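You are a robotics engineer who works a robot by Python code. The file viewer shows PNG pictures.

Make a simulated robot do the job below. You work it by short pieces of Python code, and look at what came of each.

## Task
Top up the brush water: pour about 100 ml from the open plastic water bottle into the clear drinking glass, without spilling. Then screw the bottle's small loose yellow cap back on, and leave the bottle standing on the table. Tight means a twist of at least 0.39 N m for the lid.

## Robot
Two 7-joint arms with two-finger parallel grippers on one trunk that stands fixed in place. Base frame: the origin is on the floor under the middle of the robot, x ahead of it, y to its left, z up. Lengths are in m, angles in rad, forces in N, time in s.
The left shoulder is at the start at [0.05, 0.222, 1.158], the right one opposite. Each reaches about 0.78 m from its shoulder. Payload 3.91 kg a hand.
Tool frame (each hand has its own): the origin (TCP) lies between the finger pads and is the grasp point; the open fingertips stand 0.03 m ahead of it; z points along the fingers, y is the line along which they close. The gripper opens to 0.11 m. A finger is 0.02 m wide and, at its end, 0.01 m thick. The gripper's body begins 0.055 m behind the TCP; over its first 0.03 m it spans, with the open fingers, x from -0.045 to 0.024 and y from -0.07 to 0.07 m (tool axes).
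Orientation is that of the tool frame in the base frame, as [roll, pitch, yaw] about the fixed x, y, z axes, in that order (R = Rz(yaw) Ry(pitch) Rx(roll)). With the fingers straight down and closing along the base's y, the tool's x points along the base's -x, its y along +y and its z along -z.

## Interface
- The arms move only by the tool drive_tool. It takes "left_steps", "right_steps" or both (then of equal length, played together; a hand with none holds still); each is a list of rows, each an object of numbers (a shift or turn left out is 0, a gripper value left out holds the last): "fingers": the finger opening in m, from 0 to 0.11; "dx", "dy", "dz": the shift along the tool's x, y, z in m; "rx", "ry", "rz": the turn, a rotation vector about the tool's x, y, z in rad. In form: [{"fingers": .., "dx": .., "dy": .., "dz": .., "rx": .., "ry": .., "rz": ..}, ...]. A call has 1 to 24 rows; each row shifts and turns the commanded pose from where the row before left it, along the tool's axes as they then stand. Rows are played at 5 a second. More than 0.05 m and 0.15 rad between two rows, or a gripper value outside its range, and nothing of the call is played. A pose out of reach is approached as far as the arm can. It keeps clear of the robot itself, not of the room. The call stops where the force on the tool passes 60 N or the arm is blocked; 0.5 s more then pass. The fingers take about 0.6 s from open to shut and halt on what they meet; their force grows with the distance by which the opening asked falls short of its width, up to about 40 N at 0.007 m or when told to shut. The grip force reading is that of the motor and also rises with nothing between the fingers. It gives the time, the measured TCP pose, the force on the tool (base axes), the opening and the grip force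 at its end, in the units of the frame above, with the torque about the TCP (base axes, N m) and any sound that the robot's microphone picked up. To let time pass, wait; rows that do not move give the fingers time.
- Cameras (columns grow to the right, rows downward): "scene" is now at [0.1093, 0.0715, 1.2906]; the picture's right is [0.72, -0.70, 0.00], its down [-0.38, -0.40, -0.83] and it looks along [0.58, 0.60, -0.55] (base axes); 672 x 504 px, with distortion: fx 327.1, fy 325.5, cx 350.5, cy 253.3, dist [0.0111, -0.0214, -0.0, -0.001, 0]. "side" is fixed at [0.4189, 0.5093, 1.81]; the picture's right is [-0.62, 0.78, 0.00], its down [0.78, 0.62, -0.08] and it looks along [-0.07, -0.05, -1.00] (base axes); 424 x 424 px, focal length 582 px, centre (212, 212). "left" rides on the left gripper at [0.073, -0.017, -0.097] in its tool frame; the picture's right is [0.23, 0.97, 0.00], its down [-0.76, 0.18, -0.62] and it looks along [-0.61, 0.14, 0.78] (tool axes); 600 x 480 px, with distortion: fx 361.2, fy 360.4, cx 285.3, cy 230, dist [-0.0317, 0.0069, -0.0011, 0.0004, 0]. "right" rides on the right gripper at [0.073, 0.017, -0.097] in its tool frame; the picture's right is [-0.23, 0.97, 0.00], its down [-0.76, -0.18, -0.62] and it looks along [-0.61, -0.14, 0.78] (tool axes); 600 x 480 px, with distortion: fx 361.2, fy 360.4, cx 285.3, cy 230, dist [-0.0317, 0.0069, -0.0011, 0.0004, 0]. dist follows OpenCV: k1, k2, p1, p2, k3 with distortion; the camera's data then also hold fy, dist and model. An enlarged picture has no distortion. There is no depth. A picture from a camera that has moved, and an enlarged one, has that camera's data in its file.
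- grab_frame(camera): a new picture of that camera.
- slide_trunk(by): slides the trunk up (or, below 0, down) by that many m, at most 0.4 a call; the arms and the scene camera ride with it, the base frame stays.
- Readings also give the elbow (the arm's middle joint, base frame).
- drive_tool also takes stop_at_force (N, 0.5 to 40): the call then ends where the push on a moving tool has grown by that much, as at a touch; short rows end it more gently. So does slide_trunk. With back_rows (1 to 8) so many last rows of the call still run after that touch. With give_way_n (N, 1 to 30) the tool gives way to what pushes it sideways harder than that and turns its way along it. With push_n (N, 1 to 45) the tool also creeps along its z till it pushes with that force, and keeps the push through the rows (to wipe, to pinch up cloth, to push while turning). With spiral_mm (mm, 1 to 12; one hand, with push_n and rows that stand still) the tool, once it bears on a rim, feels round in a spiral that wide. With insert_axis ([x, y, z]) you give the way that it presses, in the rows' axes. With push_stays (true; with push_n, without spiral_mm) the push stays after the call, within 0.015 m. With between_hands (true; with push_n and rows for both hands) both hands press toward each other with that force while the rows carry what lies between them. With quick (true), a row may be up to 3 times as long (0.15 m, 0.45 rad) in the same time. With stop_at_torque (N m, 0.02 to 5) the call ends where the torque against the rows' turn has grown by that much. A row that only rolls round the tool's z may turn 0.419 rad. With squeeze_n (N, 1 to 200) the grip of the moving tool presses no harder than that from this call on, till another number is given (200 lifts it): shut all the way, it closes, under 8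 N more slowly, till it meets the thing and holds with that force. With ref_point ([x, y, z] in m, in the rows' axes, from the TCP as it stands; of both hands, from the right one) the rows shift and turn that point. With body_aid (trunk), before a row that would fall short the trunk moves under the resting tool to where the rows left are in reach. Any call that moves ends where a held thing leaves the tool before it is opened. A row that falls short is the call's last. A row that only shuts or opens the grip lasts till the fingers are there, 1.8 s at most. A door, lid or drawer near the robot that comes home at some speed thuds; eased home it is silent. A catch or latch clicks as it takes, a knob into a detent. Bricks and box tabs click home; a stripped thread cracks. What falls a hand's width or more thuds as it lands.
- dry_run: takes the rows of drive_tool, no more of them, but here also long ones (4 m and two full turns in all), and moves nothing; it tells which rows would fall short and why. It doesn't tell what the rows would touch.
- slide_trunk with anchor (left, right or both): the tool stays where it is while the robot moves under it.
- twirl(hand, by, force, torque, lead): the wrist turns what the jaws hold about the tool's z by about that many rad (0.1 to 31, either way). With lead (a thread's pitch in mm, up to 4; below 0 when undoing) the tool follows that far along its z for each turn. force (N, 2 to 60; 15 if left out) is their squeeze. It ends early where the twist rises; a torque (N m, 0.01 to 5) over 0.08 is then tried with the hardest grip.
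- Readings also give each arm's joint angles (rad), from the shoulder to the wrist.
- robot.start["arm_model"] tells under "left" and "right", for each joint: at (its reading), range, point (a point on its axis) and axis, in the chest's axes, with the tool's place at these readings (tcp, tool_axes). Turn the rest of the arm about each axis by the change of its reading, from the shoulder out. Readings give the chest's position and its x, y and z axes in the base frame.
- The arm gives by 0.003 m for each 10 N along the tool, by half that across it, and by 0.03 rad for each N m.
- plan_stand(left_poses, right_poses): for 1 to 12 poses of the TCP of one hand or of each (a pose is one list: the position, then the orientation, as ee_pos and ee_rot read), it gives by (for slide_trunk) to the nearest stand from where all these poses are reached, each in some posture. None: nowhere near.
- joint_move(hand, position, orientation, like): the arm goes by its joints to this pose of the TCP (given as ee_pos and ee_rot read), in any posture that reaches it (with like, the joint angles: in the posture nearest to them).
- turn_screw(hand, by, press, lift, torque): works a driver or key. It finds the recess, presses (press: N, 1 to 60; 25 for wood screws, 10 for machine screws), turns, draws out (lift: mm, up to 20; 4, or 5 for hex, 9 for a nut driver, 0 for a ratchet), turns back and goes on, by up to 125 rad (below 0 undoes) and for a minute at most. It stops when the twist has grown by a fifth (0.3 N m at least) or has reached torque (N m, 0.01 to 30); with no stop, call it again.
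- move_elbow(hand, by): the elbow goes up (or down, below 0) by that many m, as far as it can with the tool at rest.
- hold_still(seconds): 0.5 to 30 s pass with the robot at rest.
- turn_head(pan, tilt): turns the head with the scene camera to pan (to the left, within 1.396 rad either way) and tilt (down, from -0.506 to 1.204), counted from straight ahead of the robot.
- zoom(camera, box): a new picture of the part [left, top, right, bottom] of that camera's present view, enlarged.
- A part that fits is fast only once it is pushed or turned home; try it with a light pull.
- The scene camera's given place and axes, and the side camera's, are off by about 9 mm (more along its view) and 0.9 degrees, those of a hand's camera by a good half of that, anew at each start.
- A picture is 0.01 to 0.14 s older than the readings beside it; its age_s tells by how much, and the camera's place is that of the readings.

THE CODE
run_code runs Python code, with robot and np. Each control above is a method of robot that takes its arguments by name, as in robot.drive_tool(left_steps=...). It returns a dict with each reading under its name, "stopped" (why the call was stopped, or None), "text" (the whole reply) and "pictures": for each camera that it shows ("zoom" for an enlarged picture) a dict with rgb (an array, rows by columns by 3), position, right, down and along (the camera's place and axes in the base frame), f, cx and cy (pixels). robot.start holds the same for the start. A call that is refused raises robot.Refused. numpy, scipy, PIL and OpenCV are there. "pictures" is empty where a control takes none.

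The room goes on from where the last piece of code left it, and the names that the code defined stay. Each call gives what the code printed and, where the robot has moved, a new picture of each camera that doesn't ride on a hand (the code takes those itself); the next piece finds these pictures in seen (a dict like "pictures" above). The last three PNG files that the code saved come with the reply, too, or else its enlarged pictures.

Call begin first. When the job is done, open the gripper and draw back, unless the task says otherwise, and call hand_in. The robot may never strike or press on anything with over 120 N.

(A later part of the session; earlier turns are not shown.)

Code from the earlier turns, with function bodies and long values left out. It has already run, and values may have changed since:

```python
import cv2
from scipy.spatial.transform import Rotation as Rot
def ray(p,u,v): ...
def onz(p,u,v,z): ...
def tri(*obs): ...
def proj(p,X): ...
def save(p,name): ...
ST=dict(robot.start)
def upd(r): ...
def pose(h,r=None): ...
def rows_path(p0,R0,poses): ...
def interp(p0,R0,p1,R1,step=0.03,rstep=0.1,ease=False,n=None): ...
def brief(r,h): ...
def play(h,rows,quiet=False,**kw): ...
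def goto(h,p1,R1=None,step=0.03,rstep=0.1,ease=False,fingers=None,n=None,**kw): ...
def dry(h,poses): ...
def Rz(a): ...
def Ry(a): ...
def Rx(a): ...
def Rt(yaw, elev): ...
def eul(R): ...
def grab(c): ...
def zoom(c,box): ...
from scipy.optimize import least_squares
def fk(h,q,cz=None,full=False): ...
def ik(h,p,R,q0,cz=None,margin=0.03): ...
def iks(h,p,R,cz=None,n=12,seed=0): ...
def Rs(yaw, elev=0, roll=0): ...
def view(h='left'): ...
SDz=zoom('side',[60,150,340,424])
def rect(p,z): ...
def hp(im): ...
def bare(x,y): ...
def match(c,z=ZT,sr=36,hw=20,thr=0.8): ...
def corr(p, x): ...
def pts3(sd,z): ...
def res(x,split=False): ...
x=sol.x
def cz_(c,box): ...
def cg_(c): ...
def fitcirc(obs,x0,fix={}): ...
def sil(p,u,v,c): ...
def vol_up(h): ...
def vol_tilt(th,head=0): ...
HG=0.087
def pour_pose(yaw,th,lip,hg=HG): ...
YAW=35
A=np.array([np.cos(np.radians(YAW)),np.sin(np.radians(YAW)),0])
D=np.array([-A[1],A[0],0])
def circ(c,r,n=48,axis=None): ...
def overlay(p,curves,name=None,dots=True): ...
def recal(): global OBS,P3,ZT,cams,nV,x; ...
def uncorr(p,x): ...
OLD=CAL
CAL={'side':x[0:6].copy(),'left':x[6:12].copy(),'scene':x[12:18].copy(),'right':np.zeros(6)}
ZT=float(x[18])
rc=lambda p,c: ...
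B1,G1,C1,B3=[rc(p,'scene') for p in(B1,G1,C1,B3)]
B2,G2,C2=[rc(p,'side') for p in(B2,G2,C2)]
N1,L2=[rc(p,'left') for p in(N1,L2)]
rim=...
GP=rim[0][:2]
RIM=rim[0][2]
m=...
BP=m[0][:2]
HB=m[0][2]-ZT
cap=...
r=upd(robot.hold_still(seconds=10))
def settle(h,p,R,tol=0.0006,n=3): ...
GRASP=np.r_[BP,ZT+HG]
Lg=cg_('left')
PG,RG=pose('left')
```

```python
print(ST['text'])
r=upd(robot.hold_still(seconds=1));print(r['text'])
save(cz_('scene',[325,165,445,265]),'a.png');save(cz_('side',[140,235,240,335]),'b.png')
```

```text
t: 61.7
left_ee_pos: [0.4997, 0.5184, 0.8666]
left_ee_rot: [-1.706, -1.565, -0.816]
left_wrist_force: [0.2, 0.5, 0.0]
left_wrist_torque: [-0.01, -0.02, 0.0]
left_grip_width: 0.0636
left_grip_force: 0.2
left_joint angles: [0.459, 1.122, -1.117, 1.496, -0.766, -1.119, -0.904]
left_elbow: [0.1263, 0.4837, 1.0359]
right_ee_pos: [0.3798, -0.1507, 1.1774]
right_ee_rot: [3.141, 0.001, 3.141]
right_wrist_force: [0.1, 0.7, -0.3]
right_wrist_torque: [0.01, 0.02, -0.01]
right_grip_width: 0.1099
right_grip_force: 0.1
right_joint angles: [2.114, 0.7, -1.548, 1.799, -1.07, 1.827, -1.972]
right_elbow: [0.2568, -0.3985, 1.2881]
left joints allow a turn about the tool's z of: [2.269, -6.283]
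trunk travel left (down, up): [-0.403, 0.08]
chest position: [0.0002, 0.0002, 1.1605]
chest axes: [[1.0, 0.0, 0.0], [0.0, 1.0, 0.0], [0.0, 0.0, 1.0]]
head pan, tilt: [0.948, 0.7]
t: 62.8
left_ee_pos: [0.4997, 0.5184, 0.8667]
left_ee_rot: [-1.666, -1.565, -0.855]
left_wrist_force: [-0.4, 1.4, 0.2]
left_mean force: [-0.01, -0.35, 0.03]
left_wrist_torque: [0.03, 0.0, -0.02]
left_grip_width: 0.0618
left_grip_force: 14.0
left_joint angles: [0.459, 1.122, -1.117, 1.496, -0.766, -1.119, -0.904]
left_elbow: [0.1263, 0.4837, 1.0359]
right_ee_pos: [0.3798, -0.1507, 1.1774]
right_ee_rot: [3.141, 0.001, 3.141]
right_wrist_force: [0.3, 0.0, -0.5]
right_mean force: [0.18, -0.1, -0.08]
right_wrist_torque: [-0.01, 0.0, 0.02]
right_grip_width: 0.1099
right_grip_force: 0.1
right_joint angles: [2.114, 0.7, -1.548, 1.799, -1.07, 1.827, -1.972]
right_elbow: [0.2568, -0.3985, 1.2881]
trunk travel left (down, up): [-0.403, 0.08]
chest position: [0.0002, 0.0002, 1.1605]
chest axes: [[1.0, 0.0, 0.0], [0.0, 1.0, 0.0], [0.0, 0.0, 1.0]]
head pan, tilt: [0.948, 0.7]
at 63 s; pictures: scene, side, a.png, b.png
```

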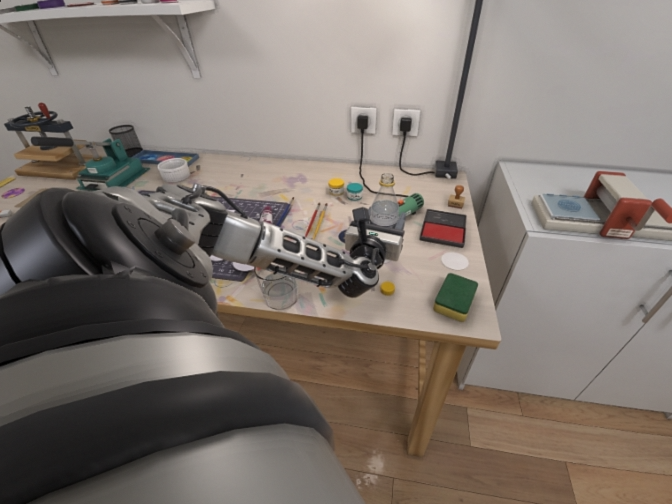

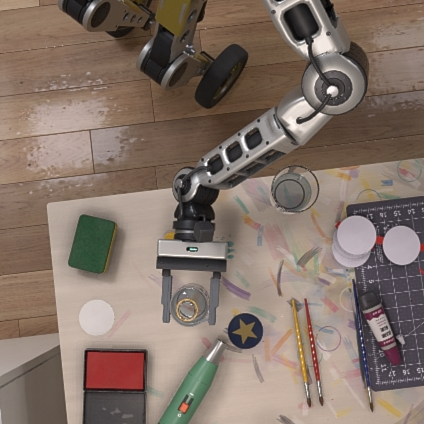

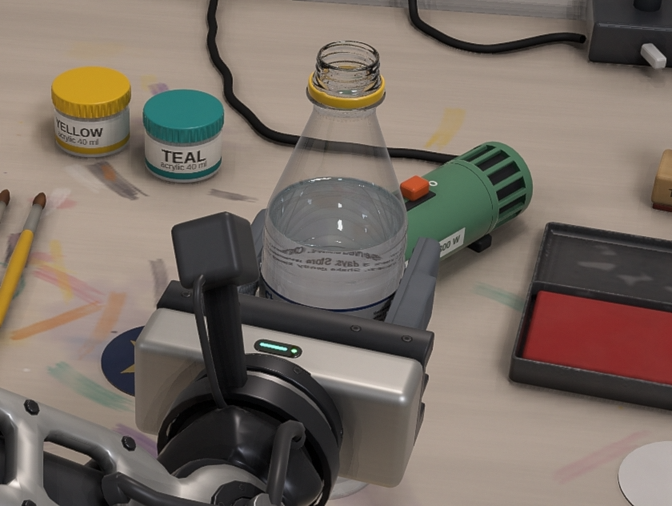

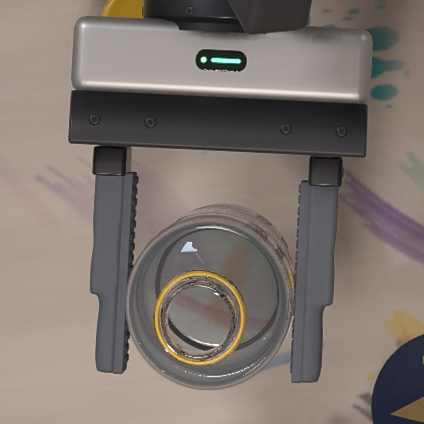

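```python
def g(r):return (r['t'],r['left_grip_width'],r['left_grip_force'],r['stopped'])
for i in range(3):print('empty row',g(play('left',[{}],quiet=True)))
for i in range(3):print('tiny move',g(play('left',[{'dz':0.0001*(-1)**i}],quiet=True)))
print('hold',g(upd(robot.hold_still(seconds=1.5))))
for i in range(3):print('shut row',g(play('left',[{'fingers':0.0}],quiet=True)))
print('hold',g(upd(robot.hold_still(seconds=1.5))))
for i in range(3):print('tiny move',g(play('left',[{'dz':0.0001*(-1)**i}],quiet=True)))
print('hold',g(upd(robot.hold_still(seconds=1.5))))
```

```text
empty row (63.1, 0.0618, 14.5, None)
empty row (63.4, 0.0618, 14.7, None)
empty row (63.7, 0.0618, 14.5, None)
tiny move (64.0, 0.0618, 14.8, None)
tiny move (64.4, 0.0618, 14.6, None)
tiny move (64.7, 0.0618, 14.6, None)
hold (66.2, 0.0618, 14.3, None)
shut row (66.5, 0.0618, 14.7, None)
shut row (66.8, 0.0618, 13.9, None)
shut row (67.1, 0.0618, 14.9, None)
hold (68.6, 0.0618, 14.2, None)
tiny move (68.9, 0.0618, 14.6, None)
tiny move (69.2, 0.0618, 14.2, None)
tiny move (69.5, 0.0618, 14.9, None)
hold (71.0, 0.0618, 14.7, None)
at 71 s; pictures: scene, side
```

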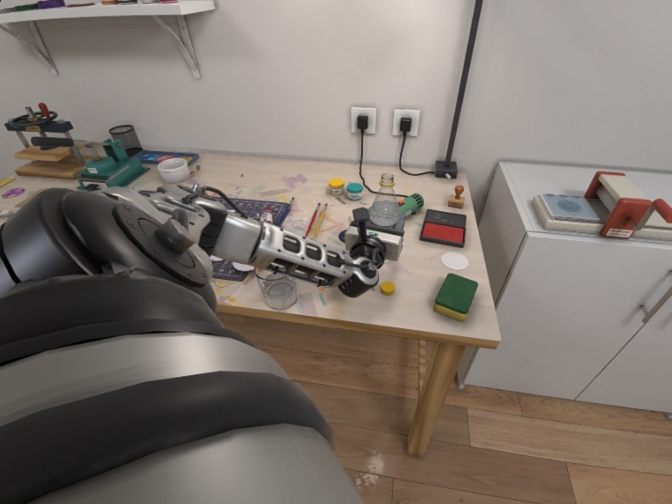

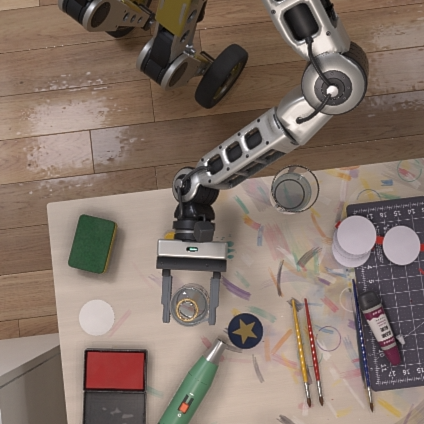

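```python
play('left',[{'fingers':0.075},{},{'fingers':0.085},{}])
Bz=cz_('scene',[345,165,430,229]);Sz=cz_('side',[156,268,227,339])
goto('left',np.r_[0.4995,0.519,ZT+HG],Rs(YAW),n=5,ease=True)
play('left',[{'fingers':0.075},{}])
play('left',[{'fingers':0.0},{},{},{},{}],squeeze_n=22)
print('hold',g(upd(robot.hold_still(seconds=2))))
PG,RG=pose('left');print(PG,RG)
La=cg_('left')
for i in range(6):
    r=play('left',[{'dx':0.001}],quiet=True);print(g(r),r['left_ee_pos'],r['left_wrist_force'])
for i in range(4):
    r=upd(robot.hold_still(seconds=1));print(g(r),r['left_mean force'])
Lb=cg_('left');save(np.hstack([La['rgb'],Lb['rgb']]),'a.png')
```

```text
left t 72.4 pos [0.4994, 0.5188, 0.867] rot [-1.671, -1.565, -0.851] F [-0.2, -0.3, 0.8] T [-0.02, -0.01, -0.02] w 0.0847 gf 0.1 q [0.459, 1.119, -1.119, 1.492, -0.77, -1.119, -0.902] elbow [0.1202, 0.481, 1.0359] chest z 1.1605 stopped None
left t 73.9 pos [0.5005, 0.5189, 0.8466] rot [-1.425, -1.564, -1.108] F [0.2, -1.1, -0.5] T [0.0, -0.01, 0.02] w 0.0847 gf 0.1 q [0.447, 1.073, -1.129, 1.417, -0.819, -1.105, -0.853] elbow [0.1239, 0.476, 1.0235] chest z 1.1605 stopped None
left t 74.6 pos [0.5004, 0.5189, 0.8469] rot [-0.061, -1.569, -2.471] F [0.3, 1.1, -0.6] T [0.03, -0.02, 0.04] w 0.0764 gf 0.0 q [0.447, 1.073, -1.127, 1.417, -0.82, -1.105, -0.848] elbow [0.1239, 0.476, 1.0235] chest z 1.1605 stopped None
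left t 76.4 pos [0.5, 0.5188, 0.8458] rot [0.214, -1.567, -2.748] F [0.7, -0.8, -0.1] T [0.0, 0.0, -0.03] w 0.0611 gf 18.6 q [0.447, 1.073, -1.127, 1.417, -0.82, -1.105, -0.846] elbow [0.126, 0.4763, 1.0237] chest z 1.1605 stopped None
hold (78.4, 0.0611, 18.6, None)
[0.5    0.5188 0.8458] [[-0.0035  0.5734  0.8193]
 [-0.0015 -0.8193  0.5734]
 [ 1.      0.0008  0.0037]]
(78.7, 0.0611, 18.9, None) [0.5, 0.5188, 0.8458] [0.6, 0.5, 0.3]
(79.0, 0.0611, 19.0, None) [0.5001, 0.5188, 0.8458] [-0.2, 0.6, -2.2]
(79.3, 0.0611, 18.7, None) [0.5, 0.5186, 0.8458] [-0.6, 0.4, -3.2]
(79.7, 0.0611, 19.0, None) [0.4993, 0.5202, 0.8486] [0.4, 0.2, -3.7]
(80.4, 0.0611, 19.0, None) [0.4984, 0.5191, 0.8502] [0.9, 0.4, -3.5]
(80.8, 0.0611, 19.1, None) [0.4988, 0.5186, 0.8495] [-1.1, 0.7, -3.9]
(81.8, 0.0611, 18.9, None) [0.01, -0.07, -4.33]
(82.8, 0.0611, 19.2, None) [0.1, -0.19, -3.88]
(83.8, 0.0611, 18.9, None) [-0.2, -0.22, -4.07]
(84.8, 0.0611, 18.7, None) [-0.04, 0.12, -3.95]
at 85 s; pictures: scene, side, a.png
```

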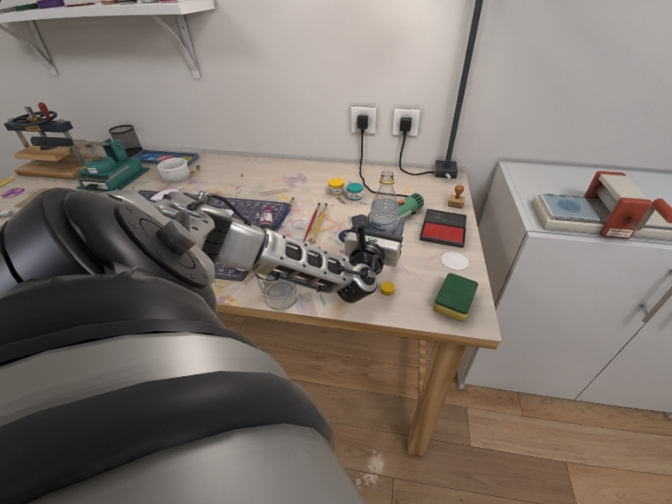

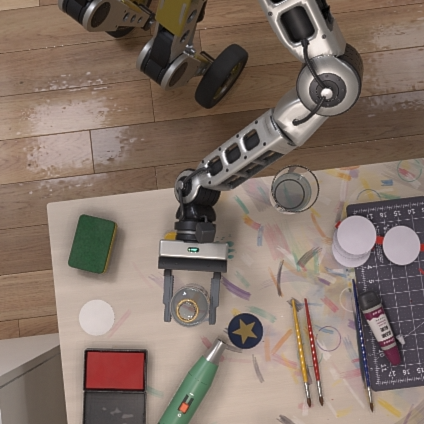

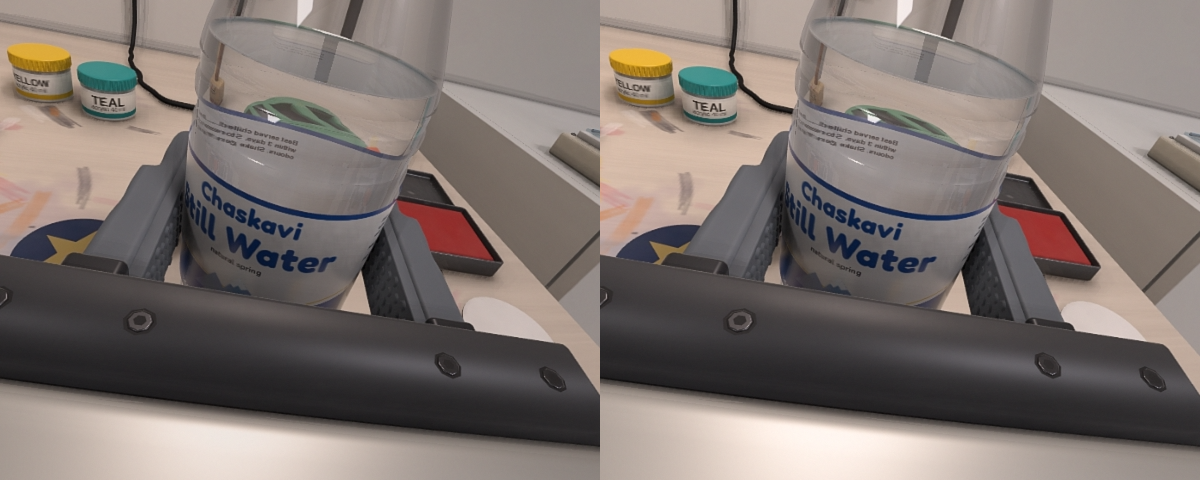

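```python
for dz in (0.010,0.005,0.016,0.008,0.022):
    r=goto('left',PG+[0,0,dz],RG,n=6,ease=True,quiet=True);print(g(r),r['left_ee_pos'],r['left_wrist_force'])
    if r['left_grip_force']<10:break
def weigh(s=30,n=1):
    out=[]
    for i in range(n):
        r=upd(robot.hold_still(seconds=s));out.append(r['left_mean force'])
    print(out,g(r));return np.mean(out,0)
W0=weigh(30,2)
Lc=cg_('left');save(Lc,'a.png');WL0=Lc
```

```text
(86.5, 0.0611, 19.0, None) [0.501, 0.518, 0.8566] [0.1, -1.8, -3.2]
(88.2, 0.0611, 19.1, None) [0.4987, 0.5186, 0.8516] [-0.1, 0.1, -3.9]
(89.7, 0.0611, 18.8, None) [0.501, 0.519, 0.8613] [-0.8, 0.4, -4.0]
(91.4, 0.0611, 19.1, None) [0.5005, 0.5193, 0.8534] [0.0, -0.5, -4.1]
(92.8, 0.0611, 18.7, None) [0.4994, 0.5195, 0.8698] [-0.6, 0.4, -4.3]
[[-0.01, 0.05, -4.15], [-0.01, 0.06, -4.14]] (152.8, 0.0611, 18.9, None)
at 153 s; pictures: scene, side, a.png
```

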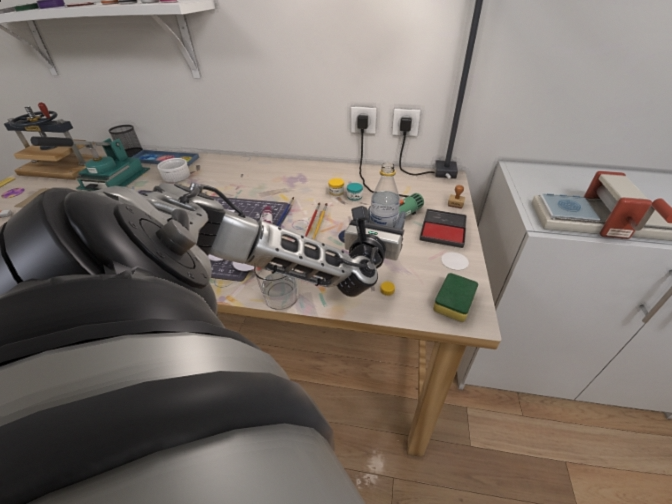

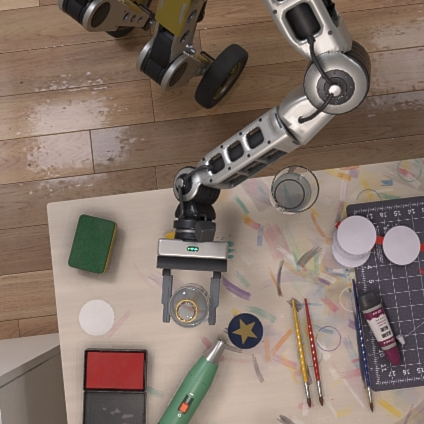

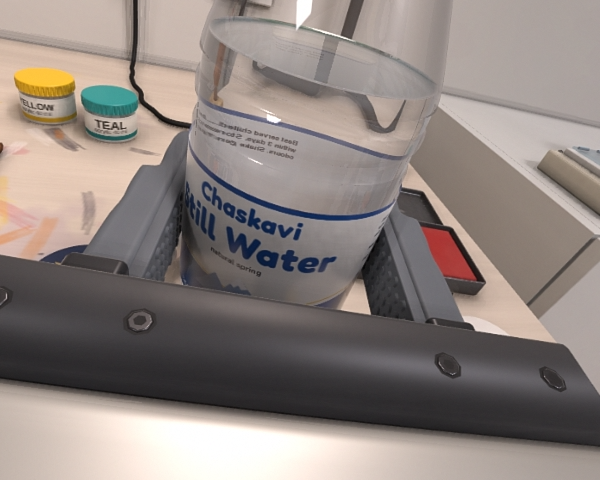

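```python
WP=pose('left')[0].copy()
HG=PG[2]-ZT;print(HG,HB)
def lip_at(th):
    back=np.interp(th,[65,76,84],[0.014,0.012,0.012]);up=np.interp(th,[65,76,84],[0.045,0.024,0.019])
    return np.r_[GP,RIM+up]-back*D
def ppose(th):
    if th>=65: return pour_pose(YAW,th,lip_at(th),HG)
    p65,_=pour_pose(YAW,65,lip_at(65),HG)
    s=1-th/65
    return p65+s*(-0.02*D+np.array([0,0,0.035])),Rs(YAW)@Rz(-np.radians(th))
for th in (0,30,65,76,82):print(th,ppose(th)[0])
dry('left',[ppose(t) for t in (0,30,65,76,84)])
goto('left',WP+[0,0,0.02],Rs(YAW),n=6,ease=True)
goto('left',*ppose(0),n=24,ease=True)
save(cg_('left'),'a.png')
```

```text
0.08688850035687767 0.2138105316810054
0 [0.3324 0.412  0.8879]
30 [0.3271 0.4196 0.8717]
65 [0.3209 0.4284 0.8529]
76 [0.3232 0.4252 0.8556]
82 [0.324  0.4241 0.8651]
every row is in reach
left t 154.5 pos [0.5004, 0.5188, 0.8885] rot [1.321, -1.569, 2.434] F [-0.1, -0.5, -4.3] T [0.0, 0.02, 0.03] w 0.0611 gf 19.0 q [0.457, 1.175, -1.086, 1.571, -0.731, -1.114, -0.942] elbow [0.1149, 0.4891, 1.0462] chest z 1.1605 stopped None
left t 159.6 pos [0.3303, 0.4131, 0.8893] rot [1.275, -1.568, 2.478] F [0.6, -0.4, -2.8] T [-0.01, -0.03, 0.02] w 0.0611 gf 19.4 q [0.155, 1.309, -1.267, 2.162, -0.909, -1.717, -0.951] elbow [0.0716, 0.5035, 1.067] chest z 1.1603 stopped None
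at 160 s; pictures: scene, side, a.png
```

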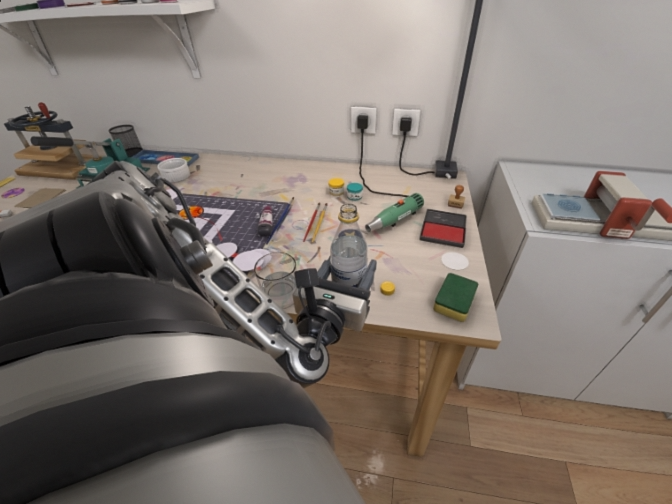

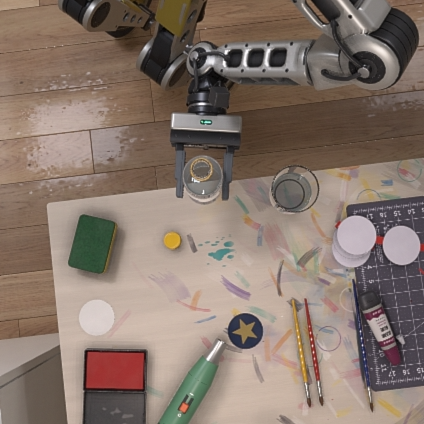

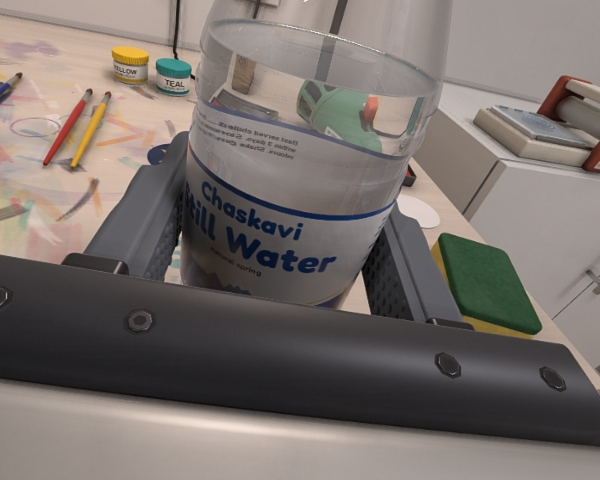

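```python
def tilt_now():
    P,R=pose('left');return float(np.degrees(np.arccos(R[2,0])))
def lip_now():
    P,R=pose('left');return P+R@np.array([HB-HG,-0.012,0])
def tilt_to(ths,**kw):
    p0,R0=pose('left');r=play('left',rows_path(p0,R0,[ppose(t) for t in ths]),quiet=True,**kw)
    print('t',r['t'],'tilt',round(tilt_now(),2),'lip-glass',(lip_now()-np.r_[GP,RIM]).round(4),'grip',g(r)[1:],[l for l in r['text'].split('\n') if 'sound' in l or 'heard' in l]);return r
def es(a,b,n):
    s=np.arange(1,n+1)/n;return a+(b-a)*s*s*(3-2*s)
tilt_to(es(0,45,20))
tilt_to(es(45,65,16))
upd(robot.hold_still(seconds=1.5));brief(ST,'left')
def bottle_curves():
    P,R=pose('left');ax=R[:,0]
    return [circ(P+ax*(HB-HG),0.0128,24,ax),circ(P-ax*HG,0.031,36,ax),circ([*GP,RIM],0.04)]
Z1=cz_('scene',[235,220,365,320]);Z2=cz_('side',[190,130,330,270])
overlay(Z1,bottle_curves(),'a.png');overlay(Z2,bottle_curves(),'b.png');save(cg_('left'),'c.png')
```

```text
t 163.9 tilt 44.74 lip-glass [ 0.0273 -0.0344  0.0942] grip (0.0612, 19.7, None) []
t 167.3 tilt 65.02 lip-glass [ 0.0068 -0.011   0.0441] grip (0.0612, 19.2, None) []
left t 168.8 pos [0.3198, 0.4288, 0.852] rot [1.574, -0.436, 2.182] F [-0.7, -0.3, -3.6] T [0.05, 0.0, -0.01] w 0.0612 gf 18.8 q [0.051, 1.265, -1.22, 2.037, -0.958, -1.684, 0.276] elbow [0.0619, 0.5, 1.052] chest z 1.1586 stopped None
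at 169 s; pictures: scene, side, a.png, b.png, c.png
```

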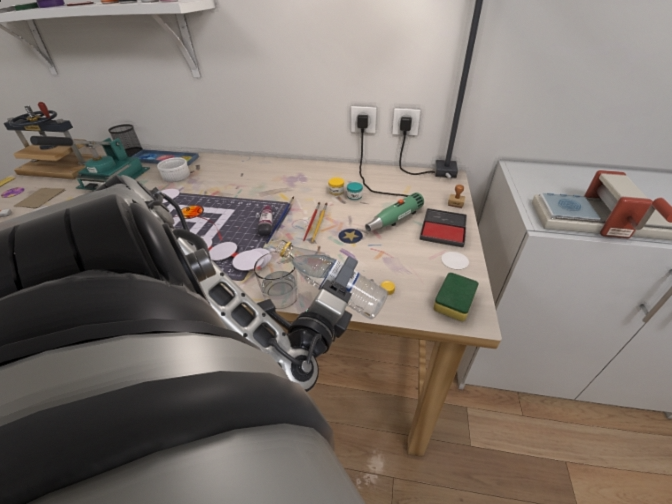

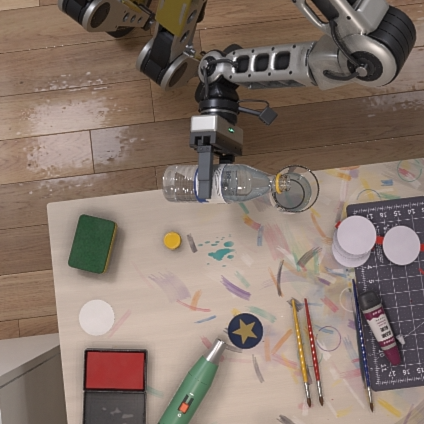

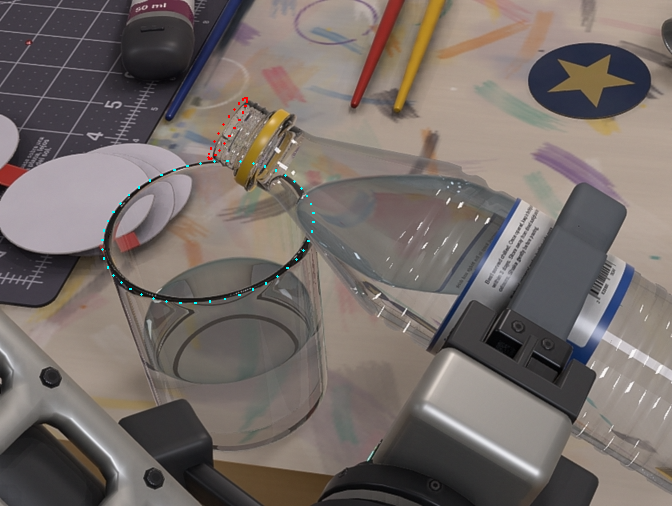

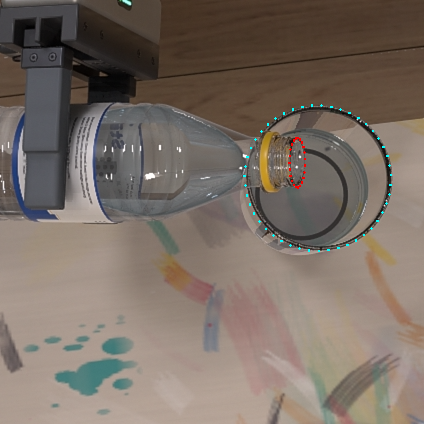

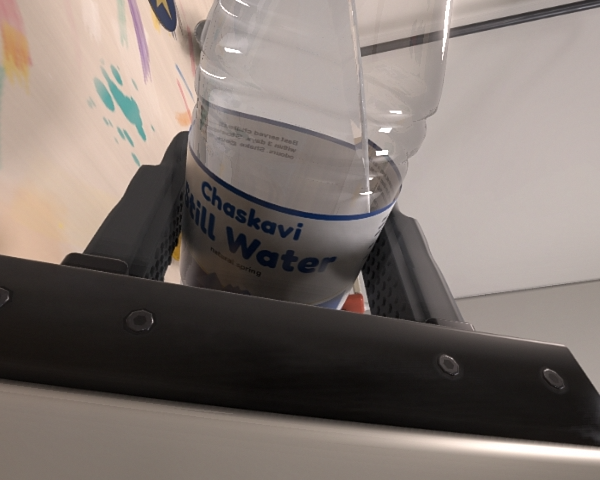

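```python
def lip_at(th):
    back=np.interp(th,[65,76,84],[0.014,0.009,0.009]);up=np.interp(th,[65,76,84],[0.045,0.024,0.020])
    return np.r_[GP,RIM+up]-back*D
BOX=[245,230,335,315]
tilt_to(es(65,75,14));upd(robot.hold_still(seconds=1))
a=cz_('scene',BOX)
tilt_to(np.linspace(75,81,16)[1:])
b=cz_('scene',BOX)
r=upd(robot.hold_still(seconds=2));print(r['left_mean force'],r['t'])
c=cz_('scene',BOX)
r=upd(robot.hold_still(seconds=2));print(r['left_mean force'],r['t'],tilt_now())
tilt_to(es(81,72,7))
W1=weigh(20);print('poured ml',(W1[2]-W0[2])/9.81*1000)
d=cz_('scene',BOX)
save(np.vstack([np.hstack([a['rgb'],b['rgb']]),np.hstack([c['rgb'],d['rgb']])]),'a.png')
```

```text
t 171.7 tilt 74.99 lip-glass [ 0.0054 -0.0087  0.0267] grip (0.0612, 19.0, None) []
t 176.2 tilt 80.66 lip-glass [ 0.0055 -0.0064  0.0222] grip (0.0612, 19.1, None) []
[0.16, 0.09, -3.98] 178.9
[0.07, -0.15, -3.86] 181.6 80.77537949839375
t 183.4 tilt 72.24 lip-glass [ 0.0072 -0.0091  0.0322] grip (0.0612, 19.3, None) []
[[-0.01, 0.04, -3.62]] (203.6, 0.0612, 19.0, None)
poured ml 53.51681957186539
at 204 s; pictures: scene, side, a.png
```

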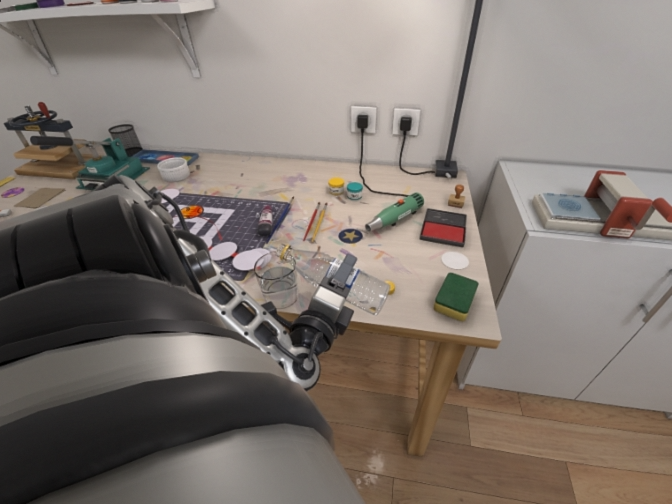

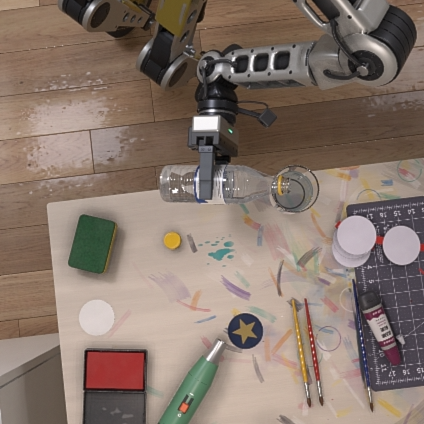

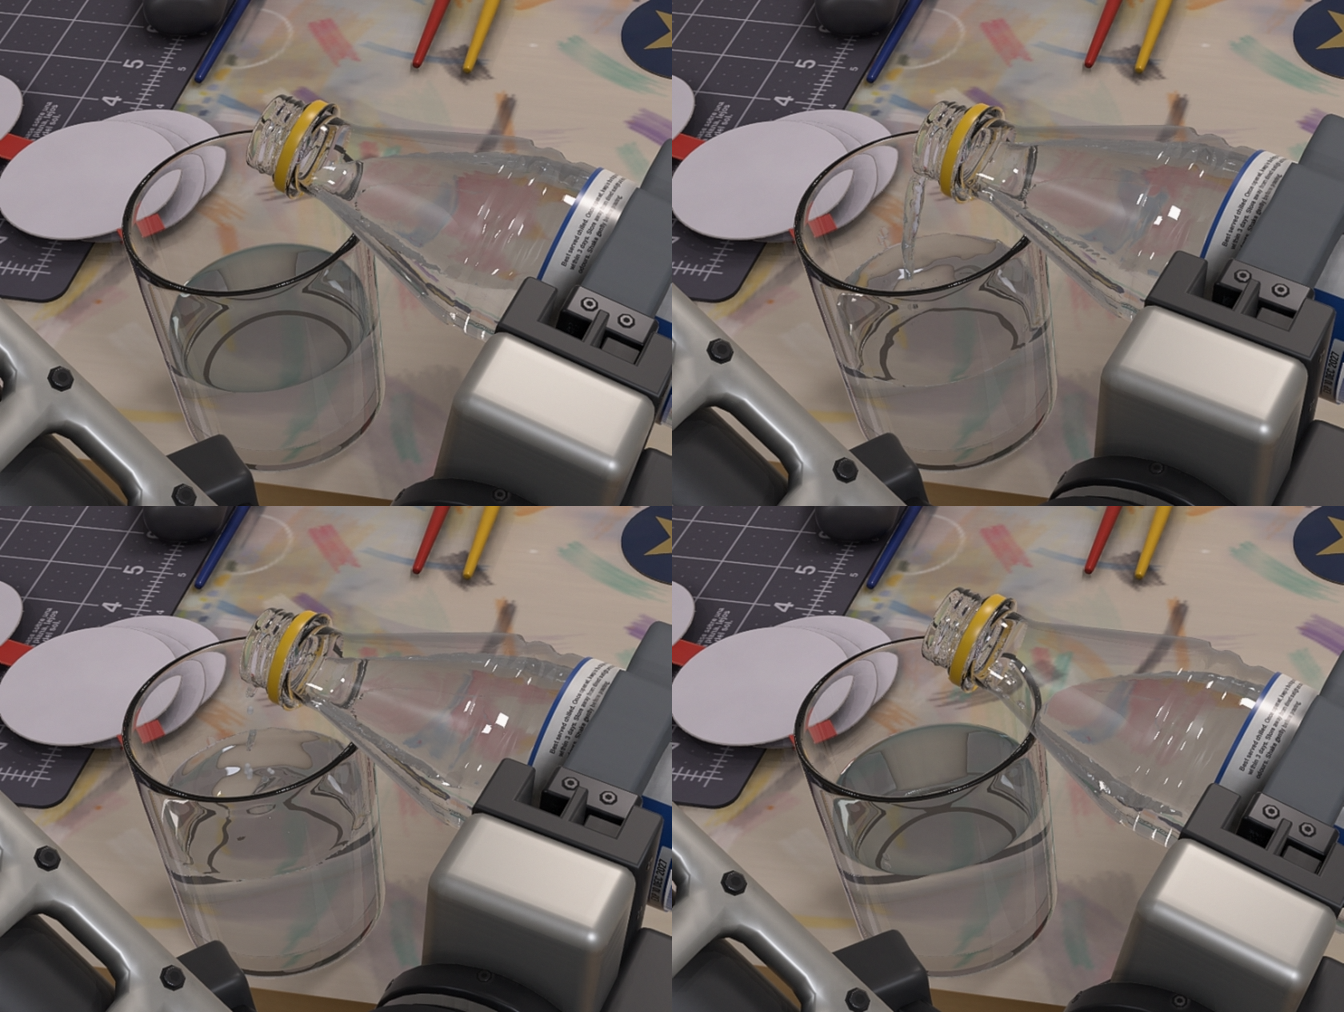

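```python
Ga,Gd=a,d
W1=(W1*20+weigh(30)*30)/50;print('poured ml',(W1[2]-W0[2])/9.81*1000)
print('before back',fitcirc([(Ga,[(200,269),(240,249),(285,243),(330,252)])],[*GP,.8,.035],dict(x=GP[0],y=GP[1],r=0.035)))
def lev(p,zs,r):
    return overlay(p,[circ([*GP,z],r,90) for z in zs])
def crop(im,b,s=2):return cv2.resize(im[b[1]:b[3],b[0]:b[2]],None,fx=s,fy=s,interpolation=cv2.INTER_CUBIC)
save(np.hstack([crop(Ga['rgb'],(110,180,410,480)),crop(Gd['rgb'],(110,180,410,480))]),'a.png')
```

```text
[[0.04, 0.0, -3.75]] (233.6, 0.0612, 19.2, None)
poured ml 45.56574923547396
before back (array([0.244 , 0.5383, 0.8024, 0.035 ]), 0.0005)
at 234 s; pictures: scene, side, a.png
```

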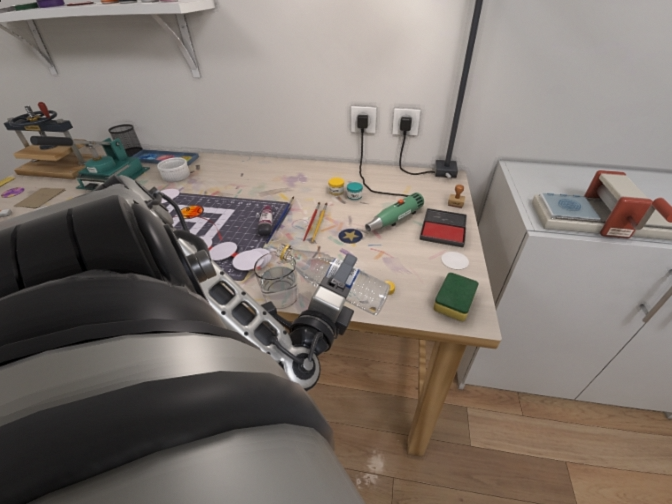

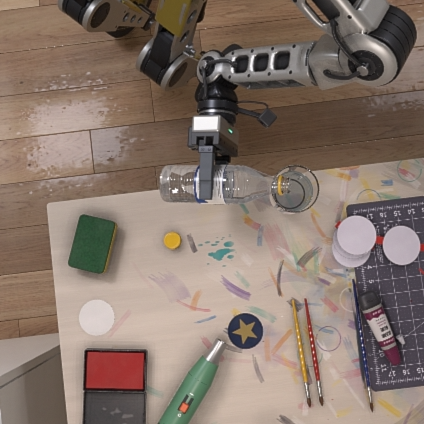

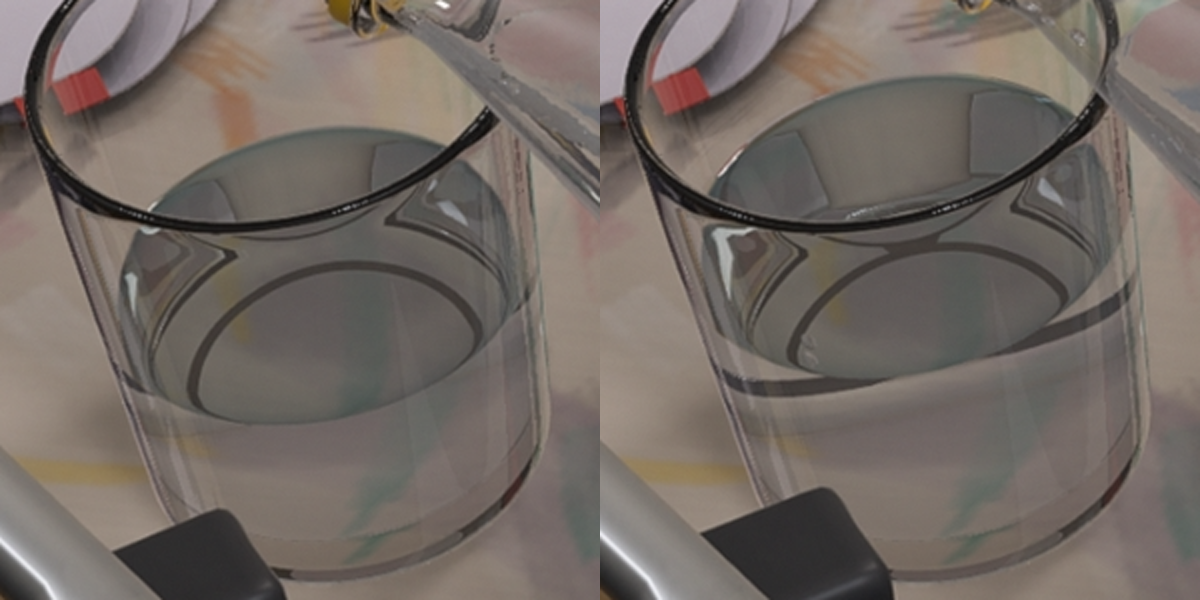

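```python
uc=lambda l:[(110+(u+.5)/2-.5,180+(v+.5)/2-.5) for u,v in l]
def flev(p,l):
    def f(v):
        return [np.linalg.norm(onz(p,u,w,v[0])[:2]-GP)-v[1] for u,w in l]
    s=least_squares(f,[0.81,0.035],x_scale=0.001,bounds=([0.77,0.03],[0.85,0.04]));return s.x,np.abs(s.fun).max()
l0=flev(Ga,uc([(350,127),(260,139),(180,179),(430,140),(275,424),(360,413),(440,381),(210,416)]));print(l0)
l1=flev(Gd,uc([(340,75),(250,87),(160,133),(430,89),(260,380),(350,368),(440,330),(190,368)]));print(l1)
print('ml',np.pi*((l0[0][1]+l1[0][1])/2)**2*(l1[0][0]-l0[0][0])*1e6)
Z2=cz_('side',[260,155,331,226]);save(Z2,'a.png')
for t in np.arange(80,85,0.5):print(t,round(vol_tilt(np.radians(t))),end=' | ')
```

```text
(array([0.8019, 0.0355]), np.float64(0.00041057920103661216))
(array([0.8137, 0.0364]), np.float64(0.00033543519411766837))
ml 48.026999537000776
80.0 365 | 80.5 355 | 81.0 344 | 81.5 333 | 82.0 322 | 82.5 311 | 83.0 299 | 83.5 288 | 84.0 276 | 84.5 264 |
at 234 s; pictures: a.png
```

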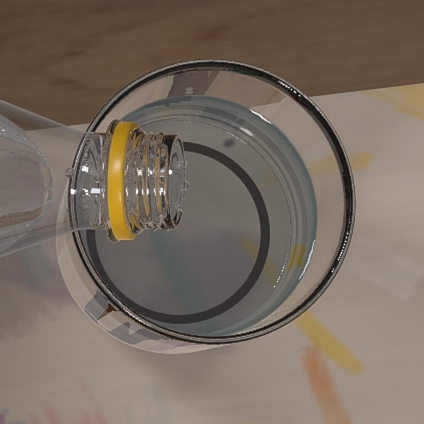

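```python
tilt_to(list(np.linspace(72.3,79,8)[1:])+list(np.linspace(79,83.2,11)[1:]))
b=cz_('scene',BOX)
r=upd(robot.hold_still(seconds=2));print(r['left_mean force'],r['t'],tilt_now())
c=cz_('scene',BOX)
r=upd(robot.hold_still(seconds=2));print(r['left_mean force'],r['t'],tilt_now())
tilt_to(es(83.2,72,8))
W2=weigh(30,2);print('poured ml',(W2[2]-W0[2])/9.81*1000)
Ge=cz_('scene',BOX)
save(np.hstack([b['rgb'],c['rgb']]),'a.png')
save(crop(Ge['rgb'],(110,130,410,430)),'b.png')
```

```text
t 237.2 tilt 82.84 lip-glass [ 0.0056 -0.006   0.0206] grip (0.0612, 19.3, None) []
[-0.13, 0.02, -3.46] 240.0 82.8380275608647
[-0.14, 0.0, -3.22] 242.7 82.8380275608647
t 245.0 tilt 72.35 lip-glass [ 0.0076 -0.0099  0.0314] grip (0.0612, 19.3, None) []
[[0.01, -0.02, -3.25], [0.04, 0.04, -3.24]] (305.2, 0.0612, 19.3, None)
poured ml 91.74311926605498
at 305 s; pictures: scene, side, a.png, b.png
```

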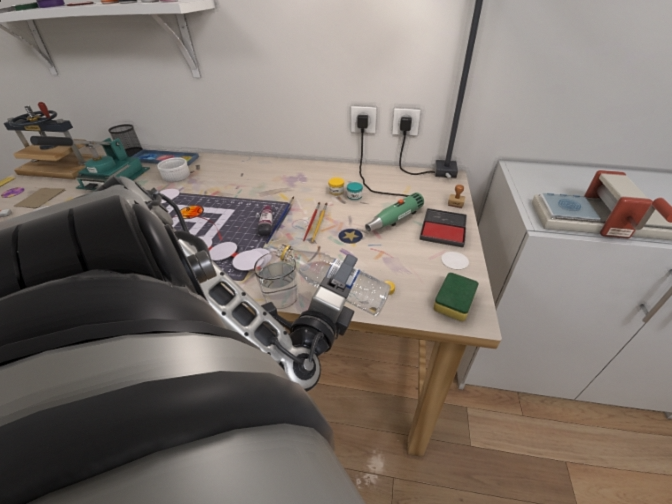

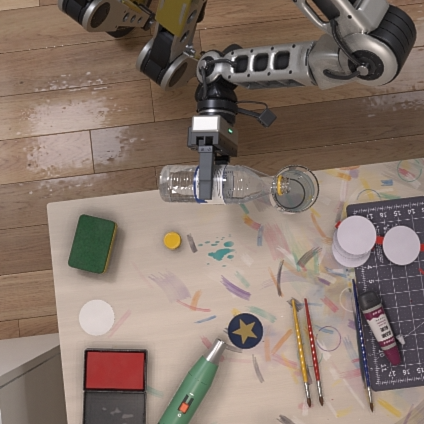

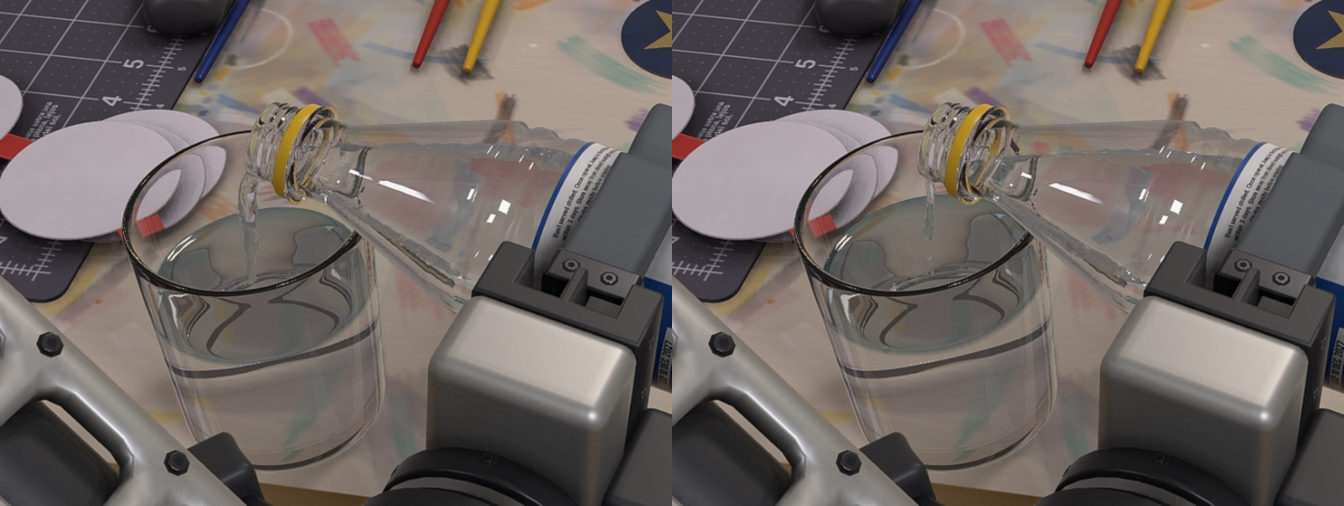

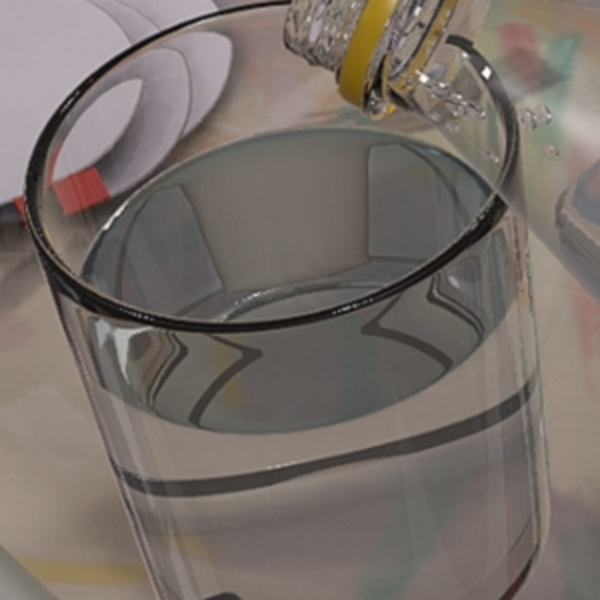

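```python
uc2=lambda l:[(110+(u+.5)/2-.5,130+(v+.5)/2-.5) for u,v in l]
l2=flev(Ge,uc2([(320,127),(230,143),(150,181),(420,141),(255,434),(340,422),(430,388),(170,421)]));print(l2)
print('ml',np.pi*((l0[0][1]+l2[0][1])/2)**2*(l2[0][0]-l0[0][0])*1e6)
```

```text
(array([0.8248, 0.0368]), np.float64(0.0005356300455946483))
ml 93.96067939573732
at 305 s; pictures: none, as the robot has not moved
```

```python
tilt_to(list(np.linspace(72.3,81,9)[1:])+list(np.linspace(81,83.4,5)[1:])+[83.4]*8+list(es(83.4,72,8))[:4])
tilt_to(list(es(83.4,72,8))[4:])
W3=weigh(30,2);print('poured ml',(W3[2]-W0[2])/9.81*1000)
Gf=cz_('scene',BOX)
save(crop(Gf['rgb'],(110,130,410,430)),'b.png')
```

```text
t 310.4 tilt 77.62 lip-glass [ 0.0054 -0.0077  0.0228] grip (0.0612, 19.2, None) []
t 311.9 tilt 72.35 lip-glass [ 0.0052 -0.0097  0.0304] grip (0.0612, 19.1, None) []
[[-0.01, -0.07, -3.17], [-0.01, 0.02, -3.2]] (372.1, 0.0612, 19.3, None)
poured ml 97.85932721712533
at 372 s; pictures: scene, side, b.png
```

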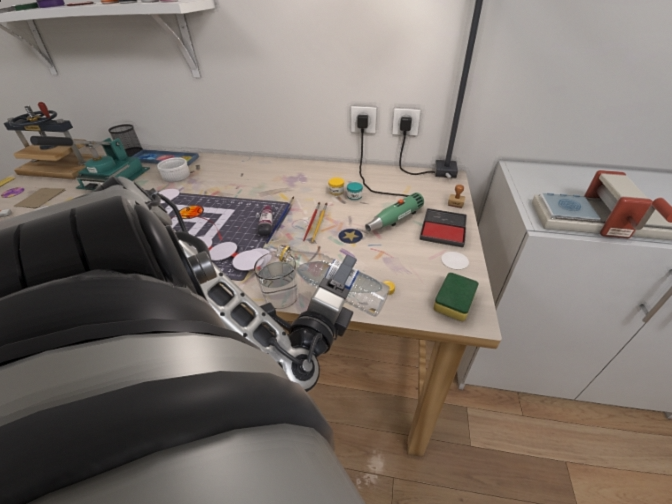

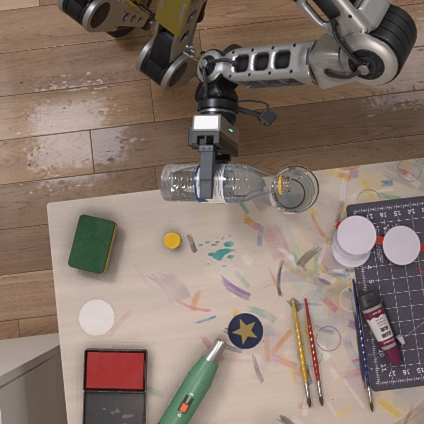

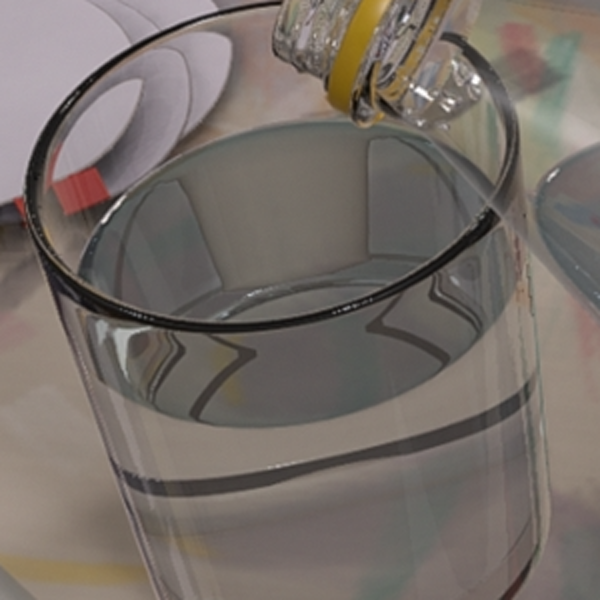

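```python
l3=flev(Gf,uc2([(320,121),(230,136),(150,174),(420,135),(255,428),(340,416),(430,382),(170,415)]));print(l3,'ml',np.pi*((l0[0][1]+l3[0][1])/2)**2*(l3[0][0]-l0[0][0])*1e6)
tilt_to(es(72.3,45,18))
tilt_to(es(45,0,22))
goto('left',PG+[0,0,0.04],RG,n=24,ease=True)
goto('left',PG+[0,0,0.012],RG,n=8,ease=True)
save(cg_('left'),'a.png')
save(cz_('scene',[235,225,365,325]),'b.png')
```

```text
(array([0.8261, 0.0368]), np.float64(0.0006525153430710015)) ml 99.54627237480851
t 376.0 tilt 44.85 lip-glass [ 0.0247 -0.0349  0.0952] grip (0.0612, 19.2, None) []
t 380.7 tilt 0.45 lip-glass [ 0.0815 -0.1183  0.1634] grip (0.0612, 18.7, None) []
left t 385.8 pos [0.4992, 0.5187, 0.8861] rot [3.051, -1.568, 0.696] F [0.2, 0.2, -3.6] T [-0.01, 0.0, 0.03] w 0.0612 gf 18.5 q [0.463, 1.175, -1.096, 1.566, -0.731, -1.11, -0.937] elbow [0.118, 0.4889, 1.0448] chest z 1.1589 stopped None
left t 387.6 pos [0.5017, 0.5199, 0.8579] rot [-0.354, -1.565, -2.181] F [0.4, -0.7, -3.0] T [0.03, -0.03, -0.02] w 0.0612 gf 18.3 q [0.447, 1.101, -1.11, 1.459, -0.801, -1.103, -0.876] elbow [0.1208, 0.4803, 1.0268] chest z 1.1589 stopped None
at 388 s; pictures: scene, side, a.png, b.png
```

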